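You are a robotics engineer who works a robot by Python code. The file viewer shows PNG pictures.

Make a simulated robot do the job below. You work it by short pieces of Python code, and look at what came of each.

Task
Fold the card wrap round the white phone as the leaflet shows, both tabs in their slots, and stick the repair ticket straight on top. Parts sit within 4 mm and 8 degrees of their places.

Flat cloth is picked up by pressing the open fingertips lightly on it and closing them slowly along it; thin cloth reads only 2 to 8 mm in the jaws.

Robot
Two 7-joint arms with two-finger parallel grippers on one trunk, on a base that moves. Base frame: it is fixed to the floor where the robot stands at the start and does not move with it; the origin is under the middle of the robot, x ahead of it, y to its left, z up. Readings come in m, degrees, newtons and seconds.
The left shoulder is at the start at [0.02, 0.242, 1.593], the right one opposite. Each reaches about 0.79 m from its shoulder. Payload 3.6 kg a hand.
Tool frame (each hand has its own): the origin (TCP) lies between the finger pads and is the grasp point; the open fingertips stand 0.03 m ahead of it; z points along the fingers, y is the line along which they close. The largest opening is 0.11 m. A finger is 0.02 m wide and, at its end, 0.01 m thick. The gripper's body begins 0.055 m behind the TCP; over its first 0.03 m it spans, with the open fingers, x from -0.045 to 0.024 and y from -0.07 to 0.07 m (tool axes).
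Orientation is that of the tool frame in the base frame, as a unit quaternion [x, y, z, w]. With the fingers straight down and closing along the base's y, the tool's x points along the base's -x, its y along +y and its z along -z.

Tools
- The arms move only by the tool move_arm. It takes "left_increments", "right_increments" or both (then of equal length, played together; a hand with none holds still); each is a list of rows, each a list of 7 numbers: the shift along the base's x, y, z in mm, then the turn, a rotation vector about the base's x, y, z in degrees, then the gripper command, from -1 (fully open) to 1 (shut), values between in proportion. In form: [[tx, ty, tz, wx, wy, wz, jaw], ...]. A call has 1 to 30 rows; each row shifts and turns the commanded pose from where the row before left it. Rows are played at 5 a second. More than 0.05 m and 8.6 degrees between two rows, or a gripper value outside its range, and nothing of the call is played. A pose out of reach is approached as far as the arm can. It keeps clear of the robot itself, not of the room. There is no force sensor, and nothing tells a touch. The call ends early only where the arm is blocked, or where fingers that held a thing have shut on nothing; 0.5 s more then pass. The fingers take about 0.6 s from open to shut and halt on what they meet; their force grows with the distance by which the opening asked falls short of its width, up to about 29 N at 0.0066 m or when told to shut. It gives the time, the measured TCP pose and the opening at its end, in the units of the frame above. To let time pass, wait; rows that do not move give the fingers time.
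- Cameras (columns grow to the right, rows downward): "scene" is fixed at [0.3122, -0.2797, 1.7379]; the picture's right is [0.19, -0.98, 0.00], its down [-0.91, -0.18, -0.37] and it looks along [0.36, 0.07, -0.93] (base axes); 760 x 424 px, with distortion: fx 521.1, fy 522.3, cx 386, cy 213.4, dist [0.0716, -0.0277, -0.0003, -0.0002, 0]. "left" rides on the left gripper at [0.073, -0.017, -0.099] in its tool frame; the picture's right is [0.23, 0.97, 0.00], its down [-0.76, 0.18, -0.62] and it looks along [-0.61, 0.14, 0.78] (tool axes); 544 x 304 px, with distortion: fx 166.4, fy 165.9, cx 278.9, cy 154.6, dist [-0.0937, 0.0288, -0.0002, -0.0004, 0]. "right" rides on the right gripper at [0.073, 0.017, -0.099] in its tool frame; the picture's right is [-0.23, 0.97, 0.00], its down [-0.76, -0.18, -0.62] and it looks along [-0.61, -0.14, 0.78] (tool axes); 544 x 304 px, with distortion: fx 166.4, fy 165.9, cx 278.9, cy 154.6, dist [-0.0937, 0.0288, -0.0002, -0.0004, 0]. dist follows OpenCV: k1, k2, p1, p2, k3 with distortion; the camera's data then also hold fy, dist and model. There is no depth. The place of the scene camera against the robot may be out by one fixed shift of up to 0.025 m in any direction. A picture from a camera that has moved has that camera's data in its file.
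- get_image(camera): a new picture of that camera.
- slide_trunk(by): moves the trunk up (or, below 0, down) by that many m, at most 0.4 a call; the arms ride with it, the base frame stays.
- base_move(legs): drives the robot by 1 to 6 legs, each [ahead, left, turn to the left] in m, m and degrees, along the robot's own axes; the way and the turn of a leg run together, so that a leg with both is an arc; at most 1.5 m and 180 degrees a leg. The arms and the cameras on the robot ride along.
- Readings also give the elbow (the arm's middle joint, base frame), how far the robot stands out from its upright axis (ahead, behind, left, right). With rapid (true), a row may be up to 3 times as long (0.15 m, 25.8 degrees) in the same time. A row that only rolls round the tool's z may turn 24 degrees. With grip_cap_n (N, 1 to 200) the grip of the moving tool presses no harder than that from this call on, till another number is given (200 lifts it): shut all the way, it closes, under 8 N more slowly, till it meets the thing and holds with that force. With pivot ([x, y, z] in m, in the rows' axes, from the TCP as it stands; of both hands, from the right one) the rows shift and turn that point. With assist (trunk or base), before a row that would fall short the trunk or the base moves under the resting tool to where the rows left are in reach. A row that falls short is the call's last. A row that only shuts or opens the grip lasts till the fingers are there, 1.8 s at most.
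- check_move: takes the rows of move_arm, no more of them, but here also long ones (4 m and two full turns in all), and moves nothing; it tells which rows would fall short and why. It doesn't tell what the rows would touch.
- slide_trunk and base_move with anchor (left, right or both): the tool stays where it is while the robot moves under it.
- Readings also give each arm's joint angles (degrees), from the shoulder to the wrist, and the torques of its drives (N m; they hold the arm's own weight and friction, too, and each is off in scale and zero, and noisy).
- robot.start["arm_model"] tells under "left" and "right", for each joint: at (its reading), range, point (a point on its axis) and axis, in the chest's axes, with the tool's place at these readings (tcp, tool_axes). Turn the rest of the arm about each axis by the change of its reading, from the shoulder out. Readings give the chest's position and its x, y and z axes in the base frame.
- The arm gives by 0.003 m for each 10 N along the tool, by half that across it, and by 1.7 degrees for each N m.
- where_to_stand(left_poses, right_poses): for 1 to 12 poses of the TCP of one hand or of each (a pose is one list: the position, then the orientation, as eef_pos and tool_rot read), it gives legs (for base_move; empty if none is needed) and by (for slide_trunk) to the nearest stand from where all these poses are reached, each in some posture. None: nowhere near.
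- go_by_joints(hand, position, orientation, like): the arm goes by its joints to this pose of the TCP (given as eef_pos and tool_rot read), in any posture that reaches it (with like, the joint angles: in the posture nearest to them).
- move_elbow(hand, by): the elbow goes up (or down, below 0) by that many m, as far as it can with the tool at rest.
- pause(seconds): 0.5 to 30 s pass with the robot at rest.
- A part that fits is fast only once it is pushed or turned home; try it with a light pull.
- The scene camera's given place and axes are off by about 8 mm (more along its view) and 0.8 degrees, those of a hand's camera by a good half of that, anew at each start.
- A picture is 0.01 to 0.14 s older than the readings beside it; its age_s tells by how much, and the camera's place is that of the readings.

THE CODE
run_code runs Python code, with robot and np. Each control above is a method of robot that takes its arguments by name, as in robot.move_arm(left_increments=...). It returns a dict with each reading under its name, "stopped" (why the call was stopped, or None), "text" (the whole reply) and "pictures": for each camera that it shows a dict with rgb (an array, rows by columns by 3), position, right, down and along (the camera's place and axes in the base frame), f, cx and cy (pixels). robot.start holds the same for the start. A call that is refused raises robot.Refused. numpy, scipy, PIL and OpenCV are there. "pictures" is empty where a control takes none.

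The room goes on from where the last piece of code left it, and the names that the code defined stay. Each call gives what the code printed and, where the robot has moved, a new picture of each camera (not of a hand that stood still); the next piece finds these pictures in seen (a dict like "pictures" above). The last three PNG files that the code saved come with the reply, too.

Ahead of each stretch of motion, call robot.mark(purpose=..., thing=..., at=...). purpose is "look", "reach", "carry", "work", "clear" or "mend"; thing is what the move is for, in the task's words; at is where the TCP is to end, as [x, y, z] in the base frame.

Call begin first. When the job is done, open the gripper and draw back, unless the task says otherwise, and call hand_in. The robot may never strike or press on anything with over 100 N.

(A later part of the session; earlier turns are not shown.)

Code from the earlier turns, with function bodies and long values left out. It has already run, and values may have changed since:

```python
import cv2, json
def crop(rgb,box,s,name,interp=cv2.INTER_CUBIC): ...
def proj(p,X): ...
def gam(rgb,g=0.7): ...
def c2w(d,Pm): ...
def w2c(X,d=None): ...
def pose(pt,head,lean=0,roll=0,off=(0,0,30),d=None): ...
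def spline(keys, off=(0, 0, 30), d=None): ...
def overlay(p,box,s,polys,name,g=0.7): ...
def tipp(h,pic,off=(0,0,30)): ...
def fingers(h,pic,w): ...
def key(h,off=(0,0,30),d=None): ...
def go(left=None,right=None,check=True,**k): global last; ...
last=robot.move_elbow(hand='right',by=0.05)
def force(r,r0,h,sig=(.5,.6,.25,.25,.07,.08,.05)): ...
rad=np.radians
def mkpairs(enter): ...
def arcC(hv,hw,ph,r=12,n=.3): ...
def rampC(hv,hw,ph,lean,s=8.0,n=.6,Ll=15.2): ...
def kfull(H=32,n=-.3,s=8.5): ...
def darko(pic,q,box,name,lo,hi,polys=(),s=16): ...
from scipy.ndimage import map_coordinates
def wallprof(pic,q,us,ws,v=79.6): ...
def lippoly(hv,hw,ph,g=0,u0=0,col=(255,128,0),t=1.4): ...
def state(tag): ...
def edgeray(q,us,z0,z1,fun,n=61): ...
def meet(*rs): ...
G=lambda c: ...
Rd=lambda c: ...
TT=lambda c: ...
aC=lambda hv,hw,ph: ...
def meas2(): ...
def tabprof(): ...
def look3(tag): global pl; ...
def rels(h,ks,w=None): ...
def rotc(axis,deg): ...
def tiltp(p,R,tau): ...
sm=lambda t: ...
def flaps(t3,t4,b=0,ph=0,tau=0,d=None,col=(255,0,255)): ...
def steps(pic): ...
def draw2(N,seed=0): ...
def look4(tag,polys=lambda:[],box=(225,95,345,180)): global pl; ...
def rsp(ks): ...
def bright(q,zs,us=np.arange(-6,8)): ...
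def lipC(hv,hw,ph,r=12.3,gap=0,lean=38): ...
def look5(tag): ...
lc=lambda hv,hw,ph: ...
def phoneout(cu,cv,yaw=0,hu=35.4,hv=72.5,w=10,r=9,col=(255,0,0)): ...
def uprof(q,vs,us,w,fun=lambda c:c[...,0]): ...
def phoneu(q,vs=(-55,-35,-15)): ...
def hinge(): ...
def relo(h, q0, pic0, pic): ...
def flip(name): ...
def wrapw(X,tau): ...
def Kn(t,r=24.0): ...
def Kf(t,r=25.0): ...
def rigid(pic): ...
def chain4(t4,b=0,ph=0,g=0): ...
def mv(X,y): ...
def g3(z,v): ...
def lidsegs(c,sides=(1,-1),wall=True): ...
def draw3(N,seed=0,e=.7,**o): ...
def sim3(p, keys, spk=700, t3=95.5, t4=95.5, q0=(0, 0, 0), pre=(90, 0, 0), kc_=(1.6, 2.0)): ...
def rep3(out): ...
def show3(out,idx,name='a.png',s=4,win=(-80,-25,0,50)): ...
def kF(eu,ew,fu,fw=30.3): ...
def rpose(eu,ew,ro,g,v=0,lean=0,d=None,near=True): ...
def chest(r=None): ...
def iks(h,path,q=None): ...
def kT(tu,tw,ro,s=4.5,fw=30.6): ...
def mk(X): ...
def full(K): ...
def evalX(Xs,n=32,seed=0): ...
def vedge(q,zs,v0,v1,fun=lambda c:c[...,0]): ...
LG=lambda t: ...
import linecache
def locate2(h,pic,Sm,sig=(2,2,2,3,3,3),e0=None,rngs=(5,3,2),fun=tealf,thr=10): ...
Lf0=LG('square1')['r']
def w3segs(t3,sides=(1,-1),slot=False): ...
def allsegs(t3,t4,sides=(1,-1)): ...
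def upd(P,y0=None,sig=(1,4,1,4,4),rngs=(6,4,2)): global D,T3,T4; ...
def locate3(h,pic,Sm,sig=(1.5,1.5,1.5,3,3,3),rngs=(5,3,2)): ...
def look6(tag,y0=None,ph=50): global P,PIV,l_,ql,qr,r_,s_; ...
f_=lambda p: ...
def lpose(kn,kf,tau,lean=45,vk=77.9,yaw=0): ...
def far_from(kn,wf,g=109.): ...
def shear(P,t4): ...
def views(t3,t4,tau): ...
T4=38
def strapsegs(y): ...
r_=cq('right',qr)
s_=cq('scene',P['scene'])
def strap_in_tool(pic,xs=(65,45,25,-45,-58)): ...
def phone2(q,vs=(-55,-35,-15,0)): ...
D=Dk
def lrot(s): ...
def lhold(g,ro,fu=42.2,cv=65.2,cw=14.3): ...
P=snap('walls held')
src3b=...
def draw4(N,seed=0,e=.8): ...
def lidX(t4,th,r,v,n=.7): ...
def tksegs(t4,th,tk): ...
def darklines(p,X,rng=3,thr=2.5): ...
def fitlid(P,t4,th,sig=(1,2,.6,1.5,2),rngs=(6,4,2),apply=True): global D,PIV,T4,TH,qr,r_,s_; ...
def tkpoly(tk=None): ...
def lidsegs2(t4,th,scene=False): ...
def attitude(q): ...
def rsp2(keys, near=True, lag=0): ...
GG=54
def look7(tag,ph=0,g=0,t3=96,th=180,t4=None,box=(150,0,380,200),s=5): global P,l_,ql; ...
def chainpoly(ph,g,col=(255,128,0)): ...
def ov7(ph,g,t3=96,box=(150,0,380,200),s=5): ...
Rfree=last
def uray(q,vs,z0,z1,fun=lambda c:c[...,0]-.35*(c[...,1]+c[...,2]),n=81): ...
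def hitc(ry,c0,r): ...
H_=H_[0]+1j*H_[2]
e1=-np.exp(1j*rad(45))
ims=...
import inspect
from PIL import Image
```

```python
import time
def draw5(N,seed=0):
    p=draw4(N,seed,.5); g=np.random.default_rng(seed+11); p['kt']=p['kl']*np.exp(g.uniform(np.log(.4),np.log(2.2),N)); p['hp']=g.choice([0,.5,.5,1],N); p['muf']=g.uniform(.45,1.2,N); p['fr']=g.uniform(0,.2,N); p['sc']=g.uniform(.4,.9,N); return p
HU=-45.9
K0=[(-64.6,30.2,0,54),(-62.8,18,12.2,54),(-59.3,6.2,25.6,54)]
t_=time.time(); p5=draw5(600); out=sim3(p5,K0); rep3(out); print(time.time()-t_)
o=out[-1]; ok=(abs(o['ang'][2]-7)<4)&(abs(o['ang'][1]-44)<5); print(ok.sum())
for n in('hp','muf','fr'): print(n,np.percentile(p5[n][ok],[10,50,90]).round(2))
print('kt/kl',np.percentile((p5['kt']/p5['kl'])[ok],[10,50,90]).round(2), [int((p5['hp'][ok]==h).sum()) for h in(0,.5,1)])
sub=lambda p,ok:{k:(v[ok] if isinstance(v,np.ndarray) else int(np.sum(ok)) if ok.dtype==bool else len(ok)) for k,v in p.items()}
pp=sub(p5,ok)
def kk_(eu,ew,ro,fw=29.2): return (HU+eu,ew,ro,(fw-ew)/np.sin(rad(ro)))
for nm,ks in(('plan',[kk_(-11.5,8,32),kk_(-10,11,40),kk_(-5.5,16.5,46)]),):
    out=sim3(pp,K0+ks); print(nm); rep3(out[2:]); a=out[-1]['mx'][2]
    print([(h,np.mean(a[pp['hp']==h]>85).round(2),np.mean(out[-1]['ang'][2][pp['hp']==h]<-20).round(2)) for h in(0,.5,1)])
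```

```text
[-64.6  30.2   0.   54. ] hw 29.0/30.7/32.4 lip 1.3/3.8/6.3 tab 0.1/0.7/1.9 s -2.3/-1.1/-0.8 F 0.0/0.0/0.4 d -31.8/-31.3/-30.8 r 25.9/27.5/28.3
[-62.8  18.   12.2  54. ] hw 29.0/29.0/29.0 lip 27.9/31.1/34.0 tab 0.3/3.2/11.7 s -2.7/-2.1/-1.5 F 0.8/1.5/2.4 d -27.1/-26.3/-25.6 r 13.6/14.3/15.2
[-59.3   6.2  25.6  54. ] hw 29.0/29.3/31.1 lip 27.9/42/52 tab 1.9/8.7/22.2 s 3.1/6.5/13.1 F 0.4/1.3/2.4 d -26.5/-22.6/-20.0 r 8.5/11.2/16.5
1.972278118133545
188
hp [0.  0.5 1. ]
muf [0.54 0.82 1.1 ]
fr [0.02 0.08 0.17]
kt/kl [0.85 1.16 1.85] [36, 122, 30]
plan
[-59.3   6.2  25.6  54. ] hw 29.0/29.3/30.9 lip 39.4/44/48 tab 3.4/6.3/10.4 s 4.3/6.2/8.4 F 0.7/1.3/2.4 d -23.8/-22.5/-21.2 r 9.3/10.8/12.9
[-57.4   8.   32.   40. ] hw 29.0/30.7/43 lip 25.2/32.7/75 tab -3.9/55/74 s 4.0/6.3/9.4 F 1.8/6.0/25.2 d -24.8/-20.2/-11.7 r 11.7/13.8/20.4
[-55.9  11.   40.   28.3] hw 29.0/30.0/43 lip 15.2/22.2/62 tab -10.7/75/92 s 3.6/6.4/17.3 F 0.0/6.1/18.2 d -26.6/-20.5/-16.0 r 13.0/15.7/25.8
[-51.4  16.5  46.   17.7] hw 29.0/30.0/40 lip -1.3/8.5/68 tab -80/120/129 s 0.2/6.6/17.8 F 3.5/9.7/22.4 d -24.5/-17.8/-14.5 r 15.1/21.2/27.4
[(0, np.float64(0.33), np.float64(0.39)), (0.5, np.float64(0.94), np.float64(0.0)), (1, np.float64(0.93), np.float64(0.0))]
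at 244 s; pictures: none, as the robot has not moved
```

```python
src3c=src3b.replace("Fm=np.maximum(Fm,abs(Fb[6]))","Fl=.9*Fl+.1*np.array([Fb[6],Fb[6]+Fb[7]]); Fm=np.maximum(Fm,abs(Fl[0])); Fh=np.maximum(Fh,abs(Fl[1].real))").replace("Fm=0*one;","Fm=0*one; Fh=0*one; Fl=0j;").replace("Fm=Fm,","Fm=Fm,Fh=Fh,")
exec(src3c)
def mk2(X):
    ro=np.clip(X[...,2],5,52); ew=np.maximum(X[...,1],.3+10*np.sin(rad(ro))); fw=np.clip(X[...,3],26,40); g=np.clip((fw-ew)/np.sin(rad(ro)),13,70); return np.stack([X[...,0]+HU,ew,ro,g],-1)
def evalK(Xs,pp,kc_=(1.,2.)):
    M=len(Xs); n=pp['N']; pb=sub(pp,np.tile(np.arange(n),M)); K=np.concatenate([np.tile(np.array(K0[1:])[None],(M,1,1)),mk2(Xs)],1); K=np.repeat(K,n,0).transpose(1,2,0)
    o=sim3(pb,K,spk=550,q0=(0,31,3),pre=(90,31,0),kc_=kc_)[-1]
    sc=np.clip(o['ang'][2]/112,-.5,1)-.02*np.maximum(o['Fm']-14,0)-.05*np.maximum(o['Fh']-3,0)
    return sc.reshape(M,n),o
rng=np.random.default_rng(0); idx=np.concatenate([rng.choice(np.where(pp['hp']==h)[0],n,replace=False) for h,n in((0,12),(.5,16),(1,2))]); pq=sub(pp,idx)
X0=np.array([(-11,6,28,29.2),(-11,8,33,29.2),(-10,11,40,29.2),(-5.5,16.5,46,29.2)]); mu_=X0.copy(); sd=np.ones_like(X0)*[3,2,5,1.5]
t_=time.time()
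for it in range(12):
    Xs=mu_+sd*rng.normal(size=(50,)+X0.shape); Xs[0]=mu_; s,o=evalK(Xs,pq); s=s.mean(1); el=np.argsort(-s)[:9]; mu_=Xs[el].mean(0); sd=.6*sd+.5*Xs[el].std(0); print(it,s[0].round(2),s[el[0]].round(2),round(time.time()-t_))
print(mu_.round(1),sd.round(1),mk2(mu_).round(1))
out=sim3(pp,K0+list(mk2(mu_)),kc_=(1.,2.)); rep3(out[2:]); a=out[-1]['mx'][2]
print([(h,np.mean(a[pp['hp']==h]>85).round(2),np.mean(out[-1]['ang'][2][pp['hp']==h]<-20).round(2)) for h in(0,.5,1)],np.percentile(out[-1]['Fm'],[5,50,95]),np.percentile(out[-1]['Fh'],[5,50,95]))
show3(out[2:],range(4))
```

```text
0 -0.33 0.04 8
1 -0.07 0.06 15
2 0.01 0.03 22
3 0.02 0.05 30
4 0.03 0.06 37
5 0.03 0.04 45
6 0.03 0.04 52
7 0.03 0.03 60
8 0.03 0.03 67
9 0.03 0.03 74
10 0.03 0.03 82
11 0.03 0.03 91
[[-18.6   6.4  47.5  32.9]
 [-14.8   5.7  48.3  32.3]
 [-14.    8.8  54.6  32.2]
 [-13.3  13.8  63.4  37.8]] [[3.9 2.4 8.5 1.6]
 [2.7 4.1 6.2 1.4]
 [2.3 2.8 4.8 1.3]
 [2.3 2.6 4.9 3.6]] [[-64.5   7.7  47.5  34.2]
 [-60.7   7.8  48.3  32.8]
 [-59.9   8.8  52.   29.7]
 [-59.2  13.8  52.   30.4]]
[-59.3   6.2  25.6  54. ] hw 29.0/29.4/31.0 lip 35.4/41/46 tab 3.3/5.9/10.4 s 5.0/7.3/10.1 F 0.5/1.2/2.6 d -25.2/-23.3/-21.7 r 9.8/11.7/14.5
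[-64.5   7.7  47.5  34.2] hw 32.0/33.2/34.6 lip 15.0/18.0/21.3 tab 0.4/3.8/8.1 s 14.6/15.9/17.2 F 0.0/0.0/0.0 d -30.6/-30.1/-29.3 r 22.5/24.2/26.2
[-60.7   7.8  48.3  32.8] hw 31.4/32.6/34.0 lip 14.9/18.0/21.1 tab 0.4/3.8/8.1 s 15.8/17.3/18.5 F 0.0/0.0/0.0 d -30.5/-30.0/-29.3 r 21.8/23.6/25.6
[-59.9   8.8  52.   29.7] hw 31.3/32.5/33.9 lip 14.9/18.0/21.1 tab 0.4/3.8/8.1 s 16.3/17.4/18.7 F 0.0/0.0/0.0 d -30.5/-30.0/-29.2 r 21.7/23.4/25.4
[-59.2  13.8  52.   30.4] hw 37.0/38.3/39.5 lip 15.0/18.0/21.1 tab 0.4/3.8/8.1 s 17.7/19.0/20.1 F 0.0/0.0/0.0 d -31.2/-30.6/-30.0 r 28.8/30.8/32.8
[(0, np.float64(0.0), np.float64(0.0)), (0.5, np.float64(0.0), np.float64(0.0)), (1, np.float64(0.0), np.float64(0.0))] [1.6414 2.4614 3.6272] [0.9223 1.5252 2.5925]
at 244 s; pictures: a.png
```

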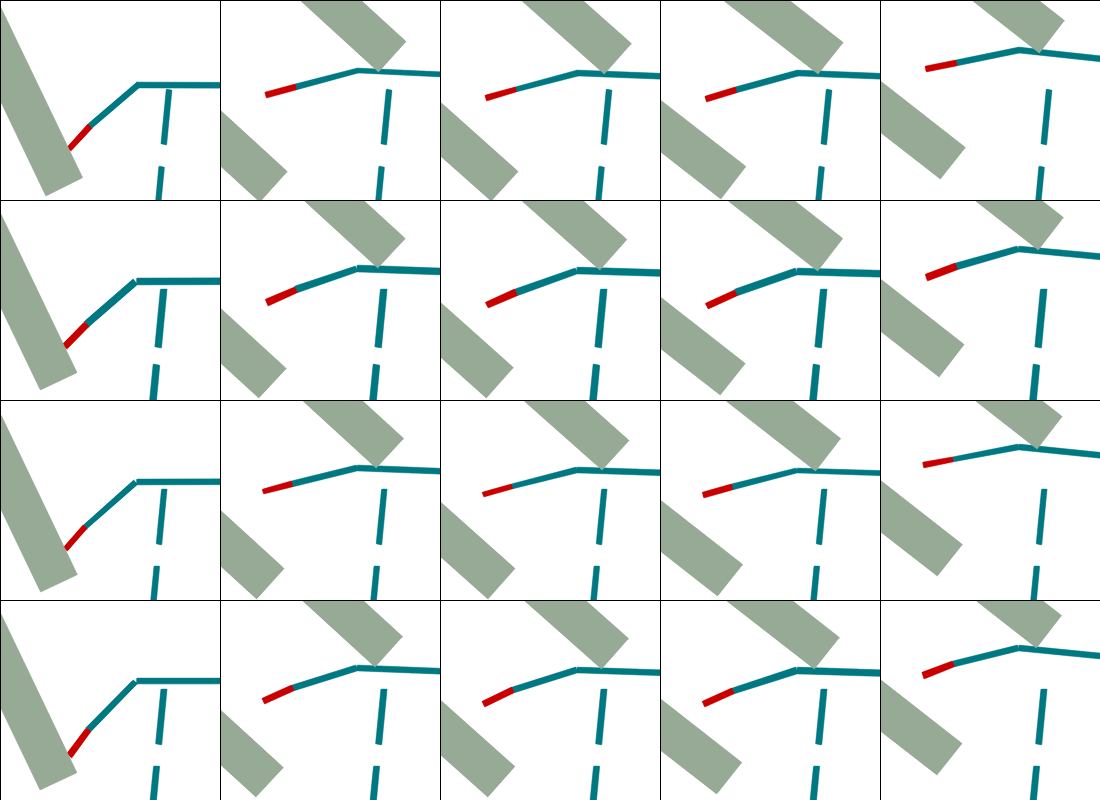

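```python
p5=draw5(2500,3); o=sim3(p5,K0)[-1]; kk=p5['kt']*p5['sc']; ok=(abs(o['ang'][2]-8)<4)&(abs(o['ang'][1]-44)<4)&(kk>40)&(kk<100); pp=sub(p5,ok); print(ok.sum())
def rep5(ks,kc_=(1.,2.)):
    out=sim3(pp,K0+list(ks),kc_=kc_); m=pp['hp']==.5; a=out[-1]['mx'][2]
    rep3([{k:(v[...,m] if k!='key' else v) for k,v in o.items()} for o in out[2:]])
    print([(h,float(np.mean(a[pp['hp']==h]>85).round(2)),float(np.mean(out[-1]['ang'][2][pp['hp']==h]<-20).round(2))) for h in(0,.5,1)],'Fm',np.percentile(out[-1]['Fm'][m],[5,50,95]).round(1),'Fh',np.percentile(out[-1]['Fh'][m],[5,50,95]).round(1)); return out
X0=np.array([(-12,6.5,28,29.2),(-11.5,8,32,29.2),(-10,11,40,29.2),(-5.5,16.5,46,29.2)]); rep5(mk2(X0))
def evalK(Xs,pp,kc_=(1.,2.)):
    M=len(Xs); n=pp['N']; pb=sub(pp,np.tile(np.arange(n),M)); K=np.concatenate([np.tile(np.array(K0[1:])[None],(M,1,1)),mk2(Xs)],1); K=np.repeat(K,n,0).transpose(1,2,0)
    o=sim3(pb,K,spk=550,q0=(0,31,3),pre=(90,31,0),kc_=kc_)[-1]
    sc=np.clip(o['ang'][2]/112,-.3,1)-np.minimum(.4,.01*np.maximum(o['Fm']-14,0)+.03*np.maximum(o['Fh']-3,0))
    return sc.reshape(M,n),o
rng=np.random.default_rng(0); idx=np.concatenate([rng.choice(np.where(pp['hp']==h)[0],n,replace=False) for h,n in((0,8),(.5,24))]); pq=sub(pp,idx)
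mu_=X0.copy(); sd=np.ones_like(X0)*[2.5,1.5,4,1.2]
for it in range(14):
    Xs=mu_+sd*(.7*rng.normal(size=(50,)+X0.shape)+.7*rng.normal(size=(50,1,4))); Xs[0]=mu_; s,o=evalK(Xs,pq); s=s.mean(1); el=np.argsort(-s)[:9]; mu_=Xs[el].mean(0); sd=.6*sd+.45*Xs[el].std(0); print(it,s[0].round(2),s[el[0]].round(2),end='; ')
print(mu_.round(1),sd.round(1)); out=rep5(mk2(mu_)); show3(out[2:],range(4))
```

```text
444
[-59.3   6.2  25.6  54. ] hw 29.0/29.2/30.8 lip 35.9/41/46 tab 4.3/6.8/10.8 s 5.1/7.3/9.4 F 0.5/1.3/2.7 d -25.0/-23.3/-21.8 r 9.8/11.6/13.8
[-57.9   6.5  28.   48.4] hw 29.5/31.6/36.3 lip 29.3/39.7/56 tab 4.9/32.0/71 s 5.1/7.4/9.7 F 2.8/7.0/16.9 d -24.9/-20.5/-16.8 r 10.9/13.7/16.7
[-57.4   8.   32.   40. ] hw 29.0/30.7/43 lip 20.9/31.9/68 tab 5.2/66/84 s 5.1/7.5/10.1 F 3.0/6.3/27.1 d -25.8/-20.2/-9.9 r 12.5/14.6/22.5
[-55.9  11.   40.   28.3] hw 29.0/30.0/45 lip 11.1/21.6/53 tab 5.5/71/94 s 5.3/8.0/23.0 F 0.0/5.4/10.5 d -27.5/-21.3/-16.3 r 14.7/16.6/29.7
[-51.4  16.5  46.   17.7] hw 29.0/30.0/42 lip -5.3/6.1/42 tab 5.7/112/129 s 5.5/8.2/21.1 F 5.6/8.1/13.7 d -29.5/-18.7/-15.0 r 20.1/21.8/30.0
[(0, 0.35, 0.25), (0.5, 0.87, 0.0), (1, 0.87, 0.0)] Fm [ 8.3 14.1 74.6] Fh [ 2.1  5.4 34.3]
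0 0.39 0.68; 1 0.59 0.74; 2 0.66 0.73; 3 0.69 0.74; 4 0.67 0.76; 5 0.74 0.76; 6 0.76 0.76; 7 0.78 0.8; 8 0.78 0.79; 9 0.78 0.8; 10 0.77 0.8; 11 0.81 0.82; 12 0.79 0.83; 13 0.81 0.81; [[ -8.9   6.4  23.2  26.6]
 [-10.5  13.1  33.6  27.4]
 [ -5.3  12.9  38.9  26.4]
 [ -3.8  18.5  48.9  26.2]] [[0.5 0.6 0.6 0.4]
 [0.8 0.6 2.2 0.6]
 [1.4 1.  1.5 0.7]
 [1.3 0.7 1.4 0.5]]
[-59.3   6.2  25.6  54. ] hw 29.0/29.2/30.8 lip 35.9/41/46 tab 4.3/6.8/10.8 s 5.1/7.3/9.4 F 0.5/1.3/2.7 d -25.0/-23.3/-21.8 r 9.8/11.6/13.8
[-54.8   6.4  23.2  51.4] hw 29.0/29.0/33.3 lip 12.7/19.2/37.9 tab 10.9/68/73 s 5.1/7.4/9.4 F 4.4/7.4/16.7 d -23.9/-21.9/-20.4 r 13.2/14.9/17.0
[-56.4  13.1  33.6  25.9] hw 28.9/29.0/48 lip -5.5/1.9/54 tab 41/100/120 s 5.5/8.0/28.5 F 0.0/6.1/9.9 d -26.8/-20.9/-17.4 r 19.0/20.6/36.1
[-51.2  12.9  38.9  21.5] hw 28.9/28.9/46 lip -5.7/3.5/51 tab 48/122/128 s 5.7/8.3/28.7 F 2.3/10.7/15.7 d -25.6/-18.4/-17.3 r 19.6/21.2/32.7
[-49.7  18.5  48.9  13. ] hw 29.0/29.0/44 lip -17.0/-6.6/55 tab 99/127/141 s 5.7/8.2/27.6 F 5.9/9.3/183 d -23.3/-18.7/-10.6 r 22.8/24.1/34.5
[(0, 0.55, 0.17), (0.5, 0.98, 0.0), (1, 1.0, 0.0)] Fm [ 10.5  17.6 182.7] Fh [ 3.9  4.6 30. ]
at 244 s; pictures: a.png
```

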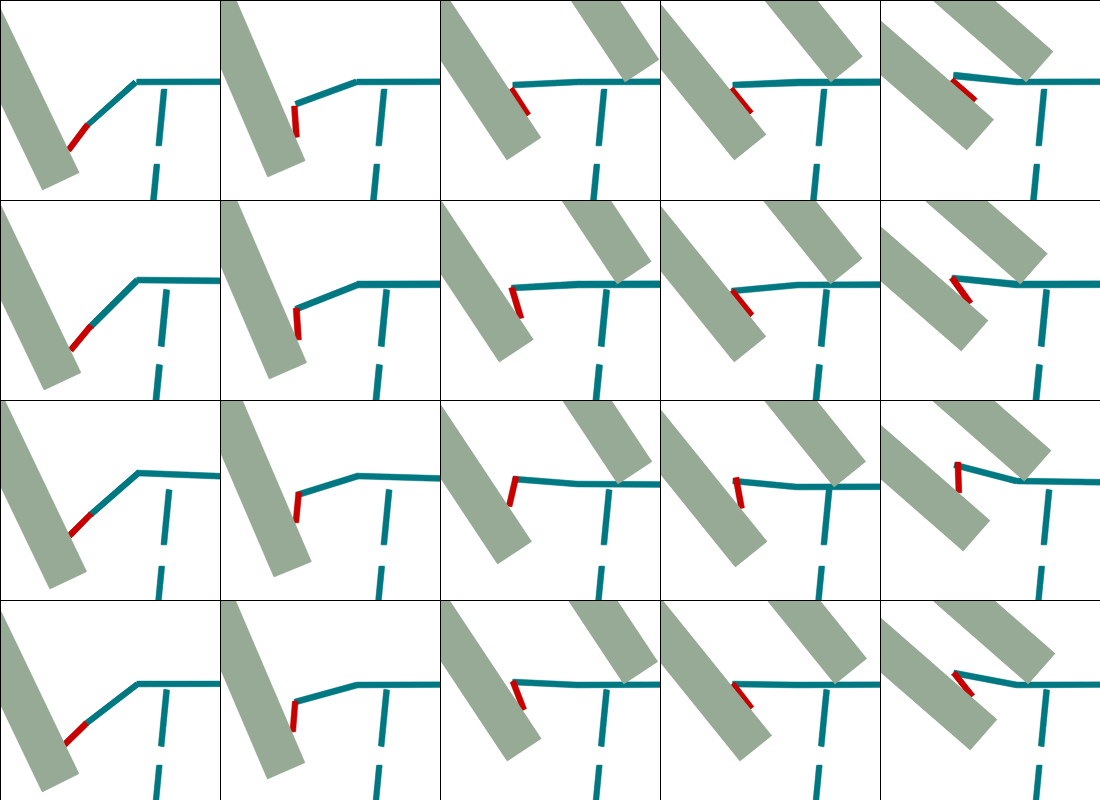

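```python
print(np.round(key('right',(0,-GG/2,30)),1))
pr_=rsp2([(1,-9.3,27.3,24.6,54),(2,-10.2,27,25.2,50.7),(3,-11,27,26,47.4),(4,-11,27,26,47.4)],near=False,lag=1)
robot.mark(purpose='work',thing="card wrap: crease the lid's tab",at=[float(x) for x in pr_[-1][0]])
go(None,pr_); GG=47.4
look7('c1',35,40,box=(220,20,380,200),s=6); print(force(last,Rfree,'right')[0])
overlay(s_,(290,230,420,320),9,chainpoly(35,40),'c.png',.7)
```

```text
[  0.   -9.2   7.5  29.4 -90.3   0.   25.9  54. ]
t 244.8 []
  right tip [-34.    7.6  20.1] err [-1.9  0.2  3.4] [-0.3 -0.3 -0.1] w 0.0486 
     q [4.8, -2.5, -52.7, 93.6, 126.6, 99.7, 118.1] tau [4.73, -5.61, 0.31, 4.69, 0.08, 0.06, -0.11]
lid fit [56, 41, 39, 47] rms 1.1 [  0.4  -0.1   0.3  96.7 180.3  -2.1   0.4   1.9  -0.3  -3.1   0.2]
F [-2.1 -0.6 -0.8] lw 0.0819 near [-54.4   8.1   7.1] far [-10.8   8.   28.6] cmd near [-54.    7.9   6.2] [-90.2  -0.2  26.3] lip hinge [-46.2   0.   28.7]
[-0.4  0.8 -2.9]
at 245 s; pictures: scene, right, a.png, b.png, c.png
```

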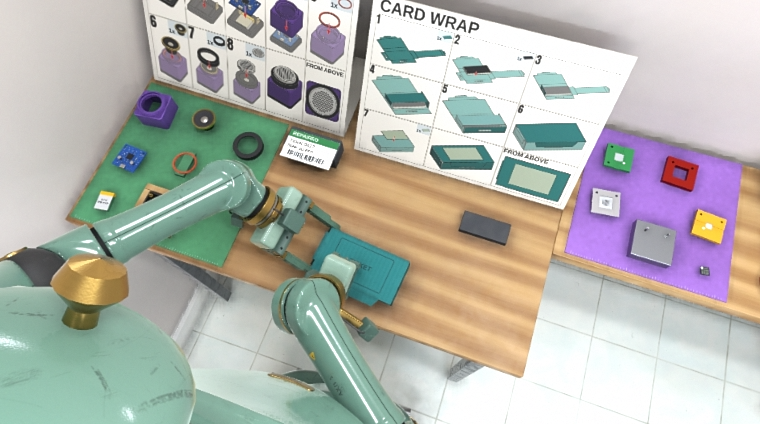

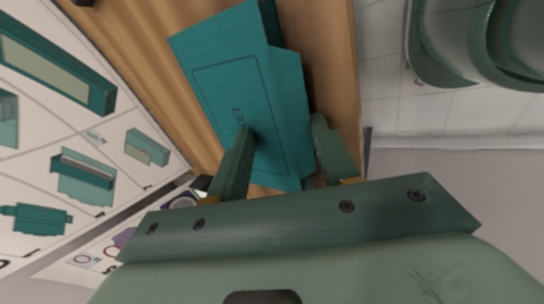

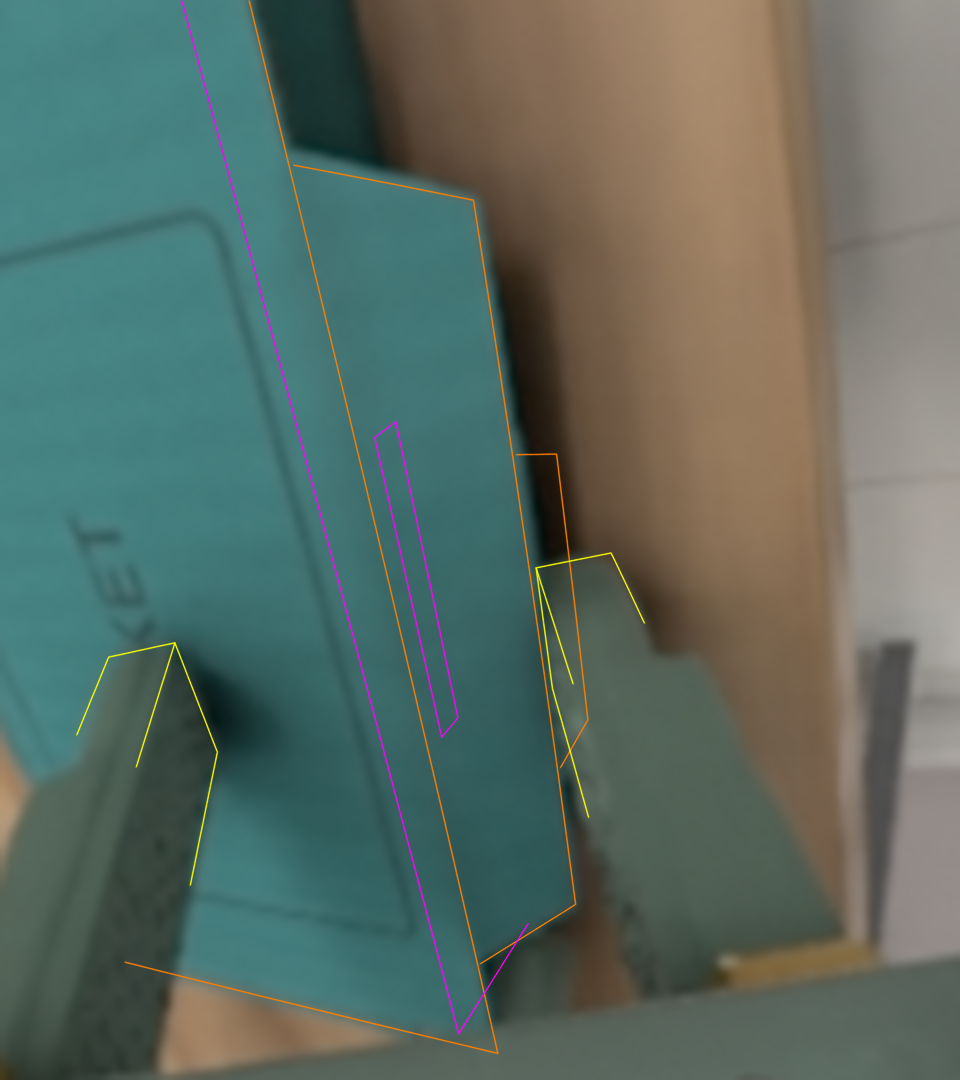

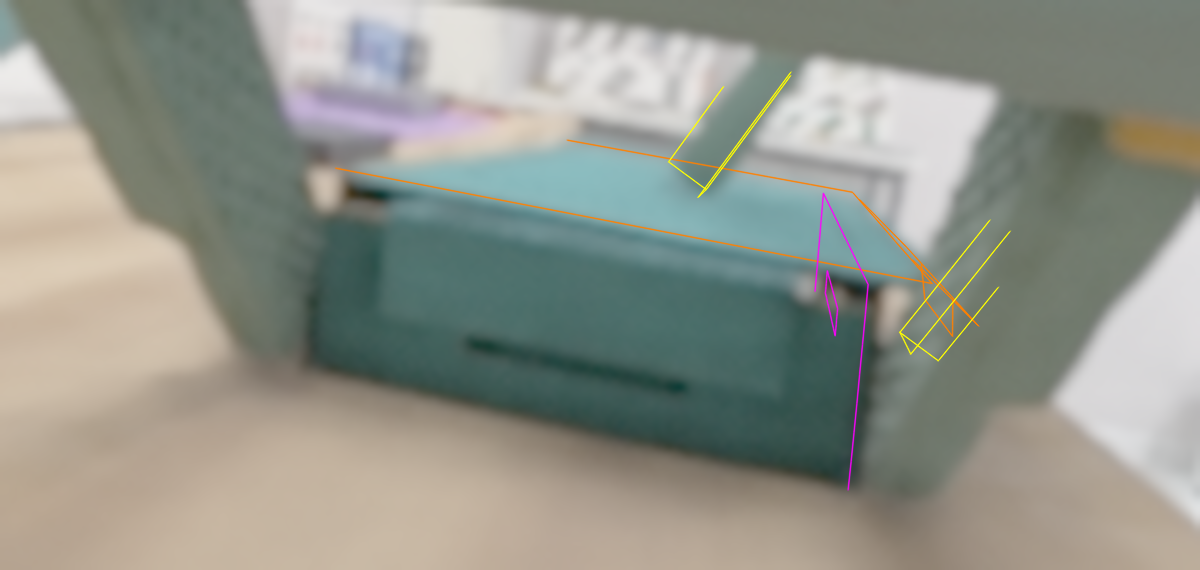

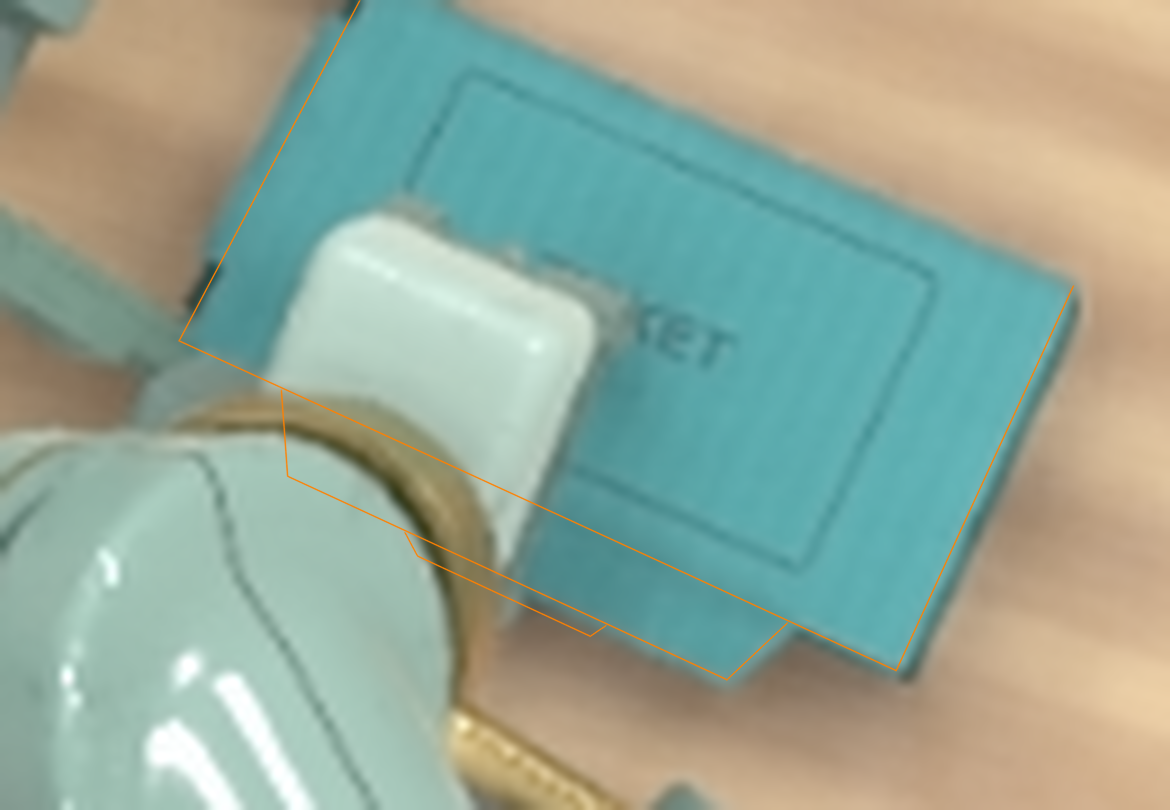

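```python
H_=-46.2+28.7j
def curlkey(ph,ro,dg):
    kn=H_-16.2*np.exp(1j*rad(ph)); n=np.exp(1j*rad(ro)); e=kn-14.7j*n-.8*n; g=(28.6-e.imag)/n.imag
    return e.real+.5,e.imag-.8,ro,g-dg
ks=[(i+1,)+curlkey(30-15*(ro-26.3)/16.2,ro,1.2+.8*(ro-26.3)/16.2) for i,ro in enumerate([27.7,29.3,31,33,35.1,37.4,39.9,42.5])]
ks.append((9,)+ks[-1][1:]); print(np.round(ks,1))
pr_=rsp2(ks,near=True,lag=.7)
robot.mark(purpose='work',thing="card wrap: crease the lid's tab",at=[float(x) for x in pr_[-1][0]])
go(None,pr_); GG=ks[-1][-1]
look7('c2',15,117,box=(220,20,380,200),s=6); print(force(last,Rfree,'right')[0])
overlay(s_,(290,230,420,320),9,chainpoly(15,117),'c.png',.7)
```

```text
[[  1.  -53.8   6.7  27.7  44.1]
 [  2.  -53.6   7.3  29.3  40.6]
 [  3.  -53.4   7.9  31.   37.3]
 [  4.  -53.2   8.6  33.   33.7]
 [  5.  -52.9   9.4  35.1  30.4]
 [  6.  -52.7  10.3  37.4  27.1]
 [  7.  -52.3  11.3  39.9  23.9]
 [  8.  -52.   12.3  42.5  20.9]
 [  9.  -52.   12.3  42.5  20.9]]
t 247.7 []
  right tip [-45.2   7.5  22.1] err [-1.  -0.1  2.6] [-0.  -0.3  0.2] w 0.0212 
     q [-0.3, 0.7, -59.9, 93.0, 111.5, 88.2, 135.2] tau [1.56, -3.93, -0.39, 4.09, 0.15, 0.19, -0.04]
lid fit [56, 42, 47, 26] rms 1.11 [ -0.2  -0.3   0.4  96.7 180.3   0.5  -1.4   1.7   1.   -4.   -2.4]
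F [-0.1  0.3 -1.2] lw 0.082 near [-51.    7.7  14.5] far [-35.4   7.7  28.9] cmd near [-51.7   8.2  12.3] [-90.    0.   42.7] lip hinge [-46.2   0.   28.7]
[-4.1 -0.7 -0.4]
at 248 s; pictures: scene, right, a.png, b.png, c.png
```

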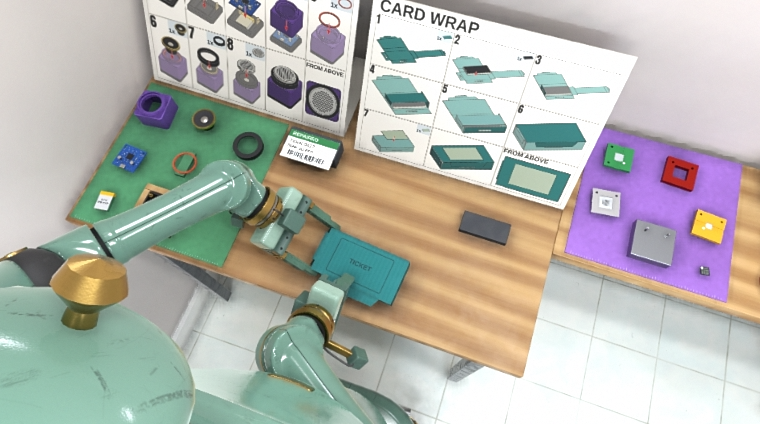

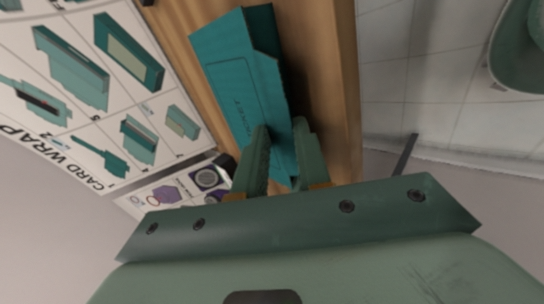

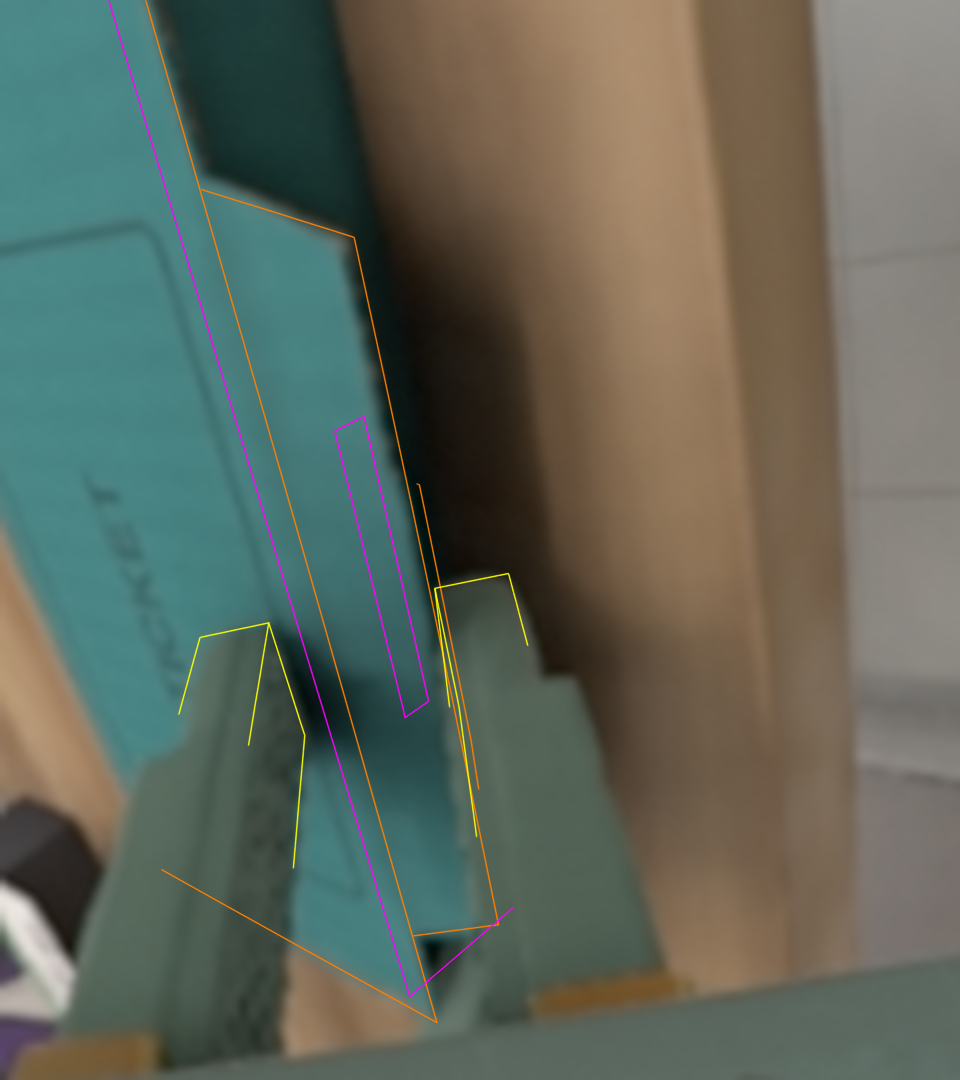

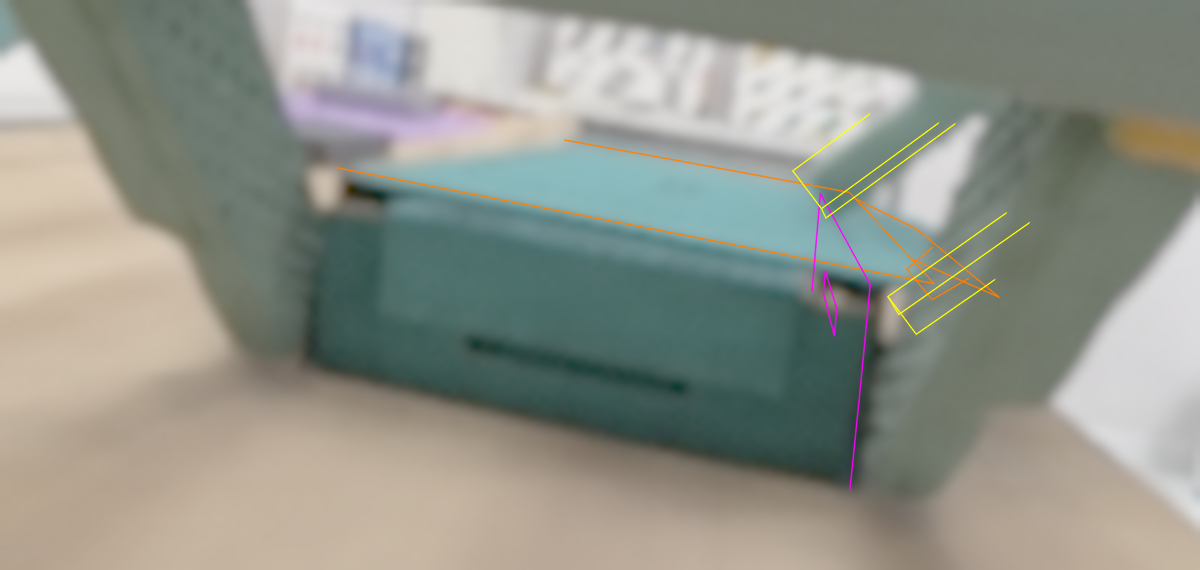

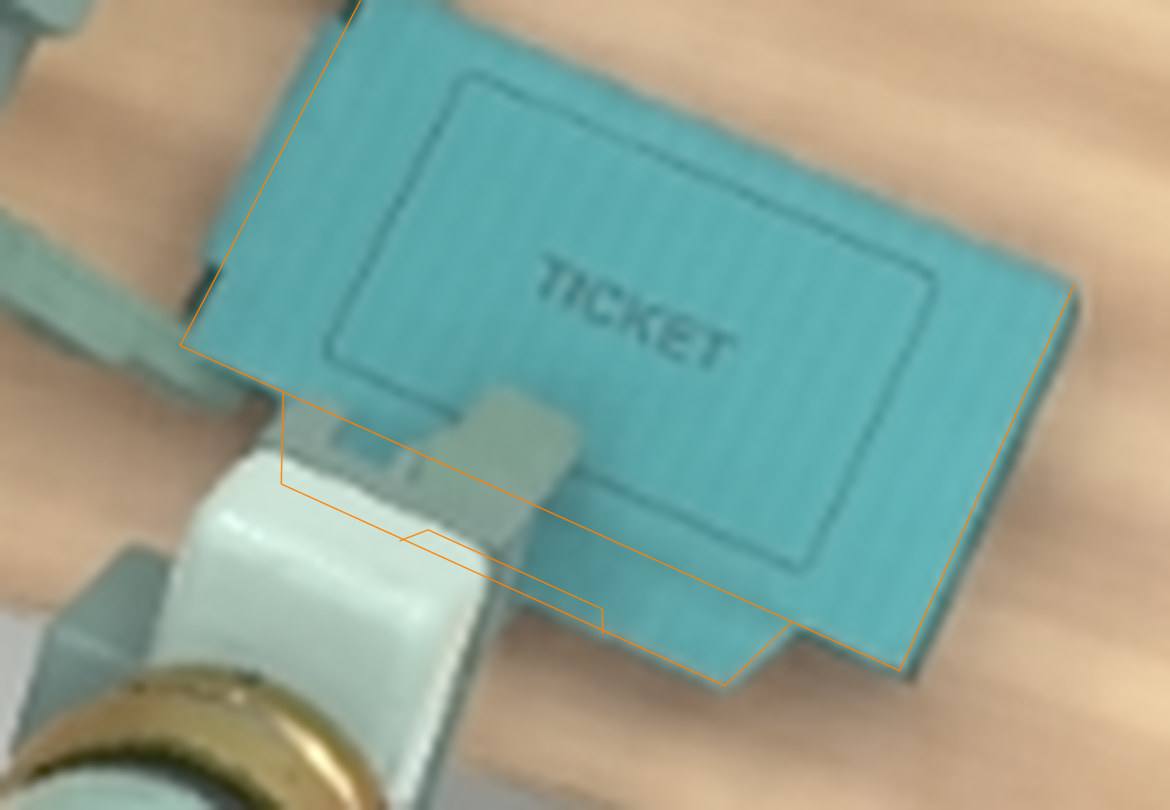

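```python
print(np.round(key('right',(0,-GG/2,30)),1))
pr_=rsp2([(2,-35.4,28.0,37,28),(4,-34.5,28.8,23,35),(6,-34,29.3,7,35),(7,-33.7,29.6,1.5,35),(8,-33.2,29.7,0,30.5),(9,-32.8,29.7,0,26),(10,-32.8,29.7,.5,26)],near=False,lag=.7)
robot.mark(purpose='work',thing="card wrap: fold the lid's lip down",at=[float(x) for x in pr_[-1][0]])
go(None,pr_); GG=26
look7('c3',14,58,box=(220,20,380,200),s=6); print(force(last,Rfree,'right')[0])
overlay(s_,(290,230,420,320),9,chainpoly(14,58),'c.png',.7)
```

```text
[  0.  -36.3   8.1  26.4 -90.4   0.   42.5  20.9]
t 250.0 []
  right tip [-46.9   6.7  31.4] err [-0.8 -0.8  1.8] [0.2 0.6 0.3] w 0.0255 
     q [14.8, -5.8, -44.5, 88.8, 139.8, 126.2, 96.1] tau [8.19, -6.09, 0.68, 5.53, -0.23, -0.07, -0.05]
lid fit [24, 47, 16, 43] rms 0.68 [ -0.4   0.3  -0.2  95.6 179.9  -2.6  -0.4   1.    0.6  -3.8   0.7]
F [ 0.2 -0.2 -0.9] lw 0.082 near [-58.5   6.7  29.7] far [-33.    7.   29.6] cmd near [-58.4   7.   29.5] [-89.4   0.3  -0.2] lip hinge [-45.6   0.   29.3]
[ 0.3  0.5 -1.1]
at 250 s; pictures: scene, right, a.png, b.png, c.png
```

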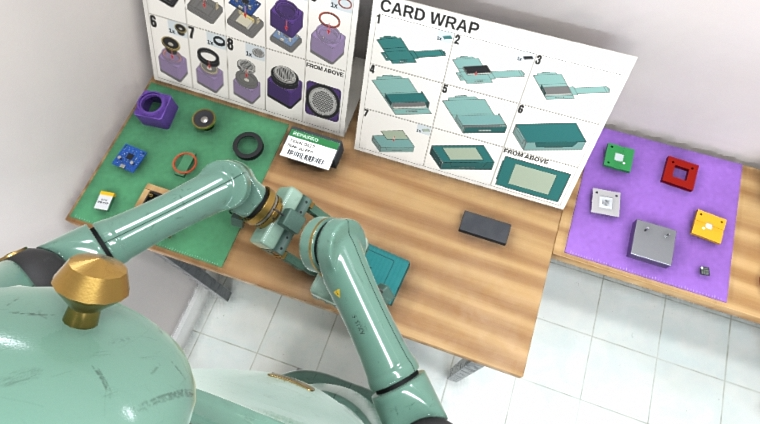

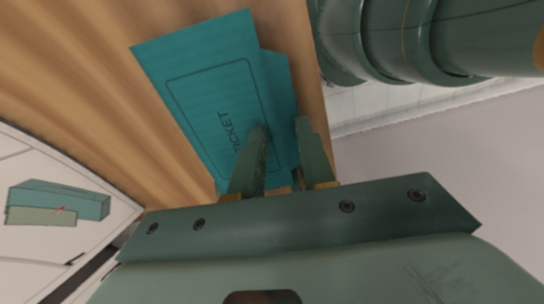

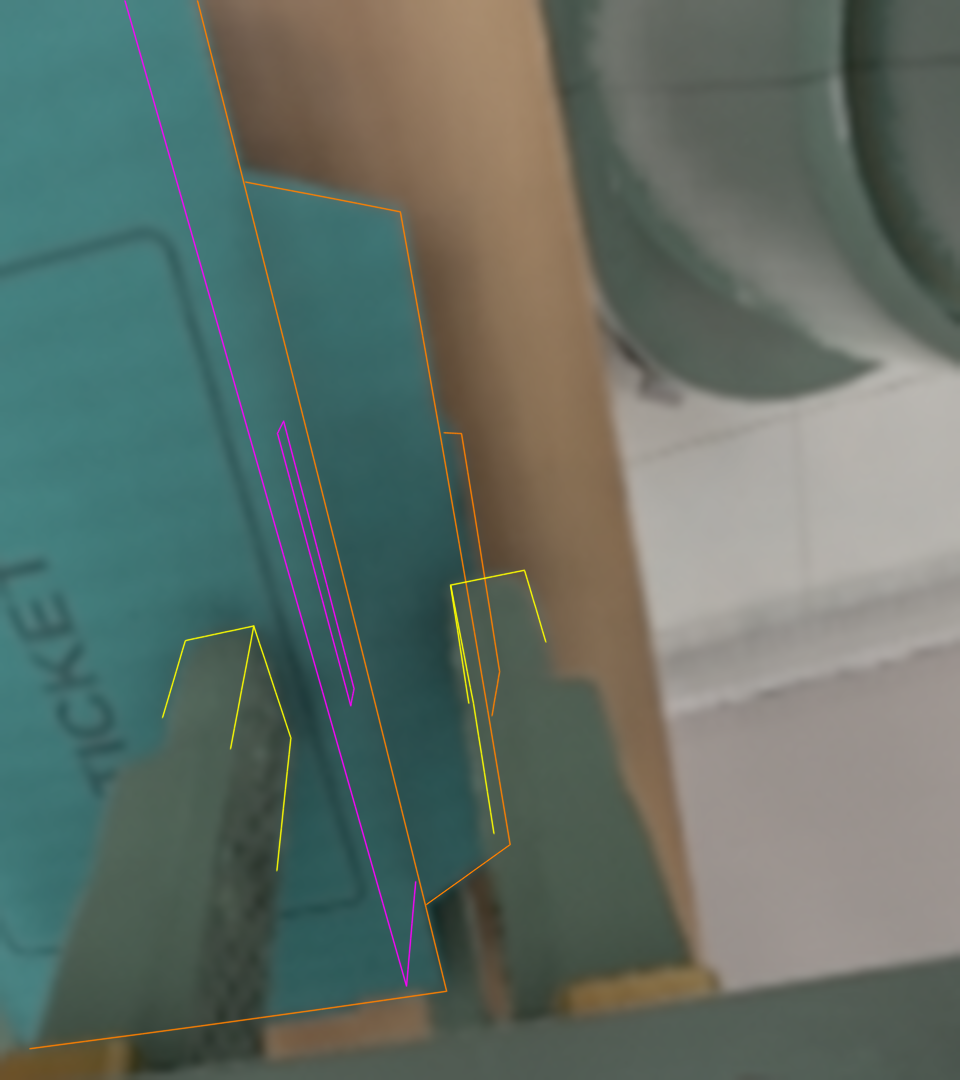

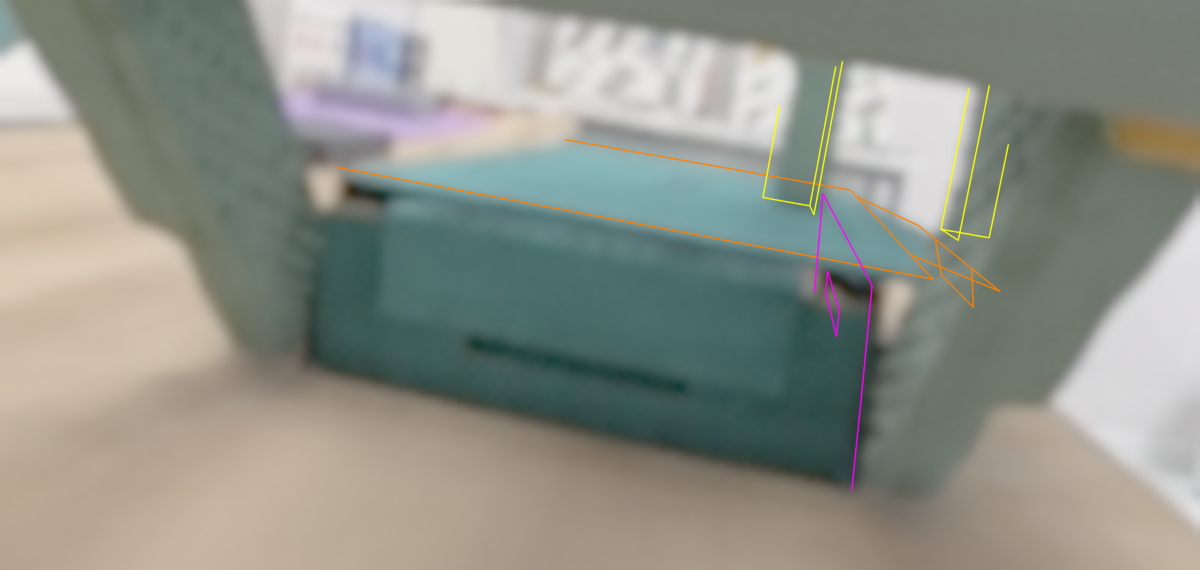

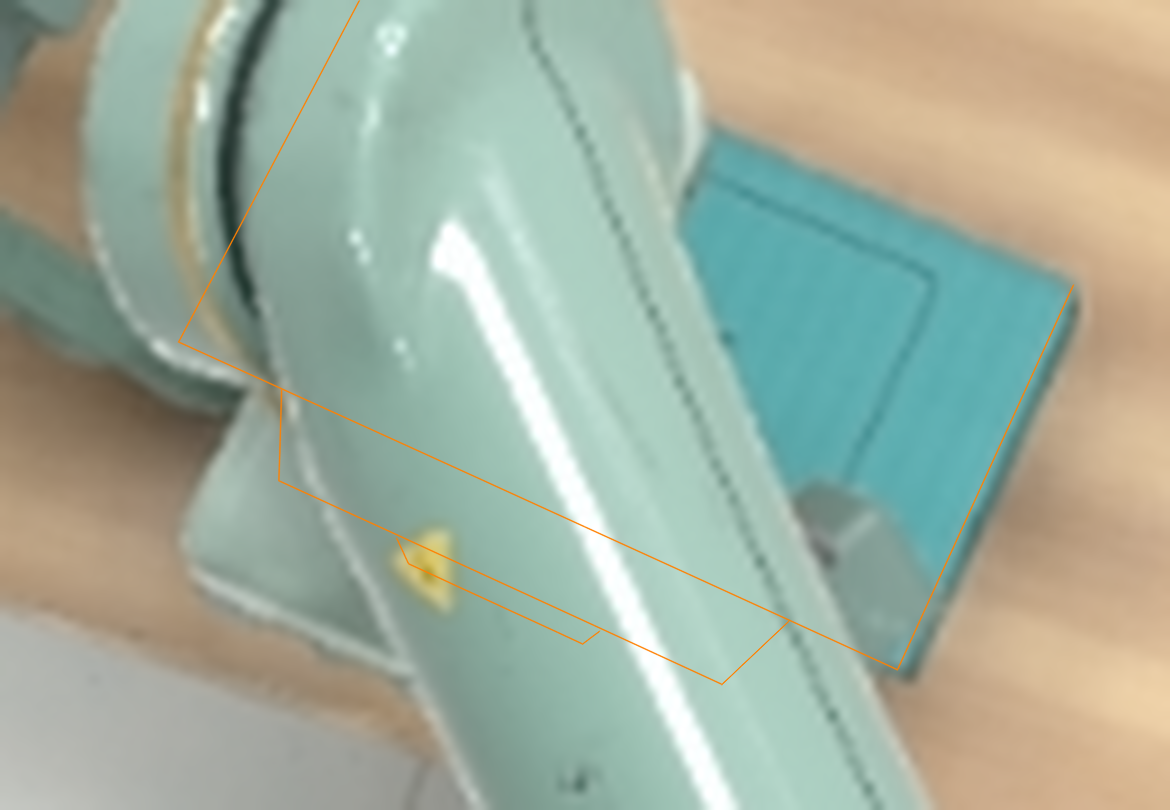

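```python
crop(gam(P['right']['rgb'],.6),(265,40,335,170),8,'a.png',cv2.INTER_LANCZOS4)
crop(gam(P['left']['rgb'][::-1,::-1],.35),(290,135,350,195),14,'b.png',cv2.INTER_LANCZOS4)
H_=lidX(T4,TH,83.9,0,0); H_=H_[0]+1j*H_[2]; e1=-np.exp(1j*rad(14))
print(w2c(r_['position']))
for v0 in range(-46,-8,4): print(v0,np.round(uray(r_,np.arange(v0,v0+4),H_+e1*11,H_+e1*22)[1],2))
```

```text
[-60.3931 -63.8912 153.0402]
-46 (-61.63+25.34j)
-42 (-61.65+25.34j)
-38 (-61.65+25.34j)
-34 (-61.63+25.34j)
-30 (-61.68+25.33j)
-26 (-62.07+25.23j)
-22 (-63.28+24.93j)
-18 (-63.37+24.91j)
-14 (-63.28+24.93j)
-10 (-63.3+24.93j)
at 250 s; pictures: a.png, b.png
```

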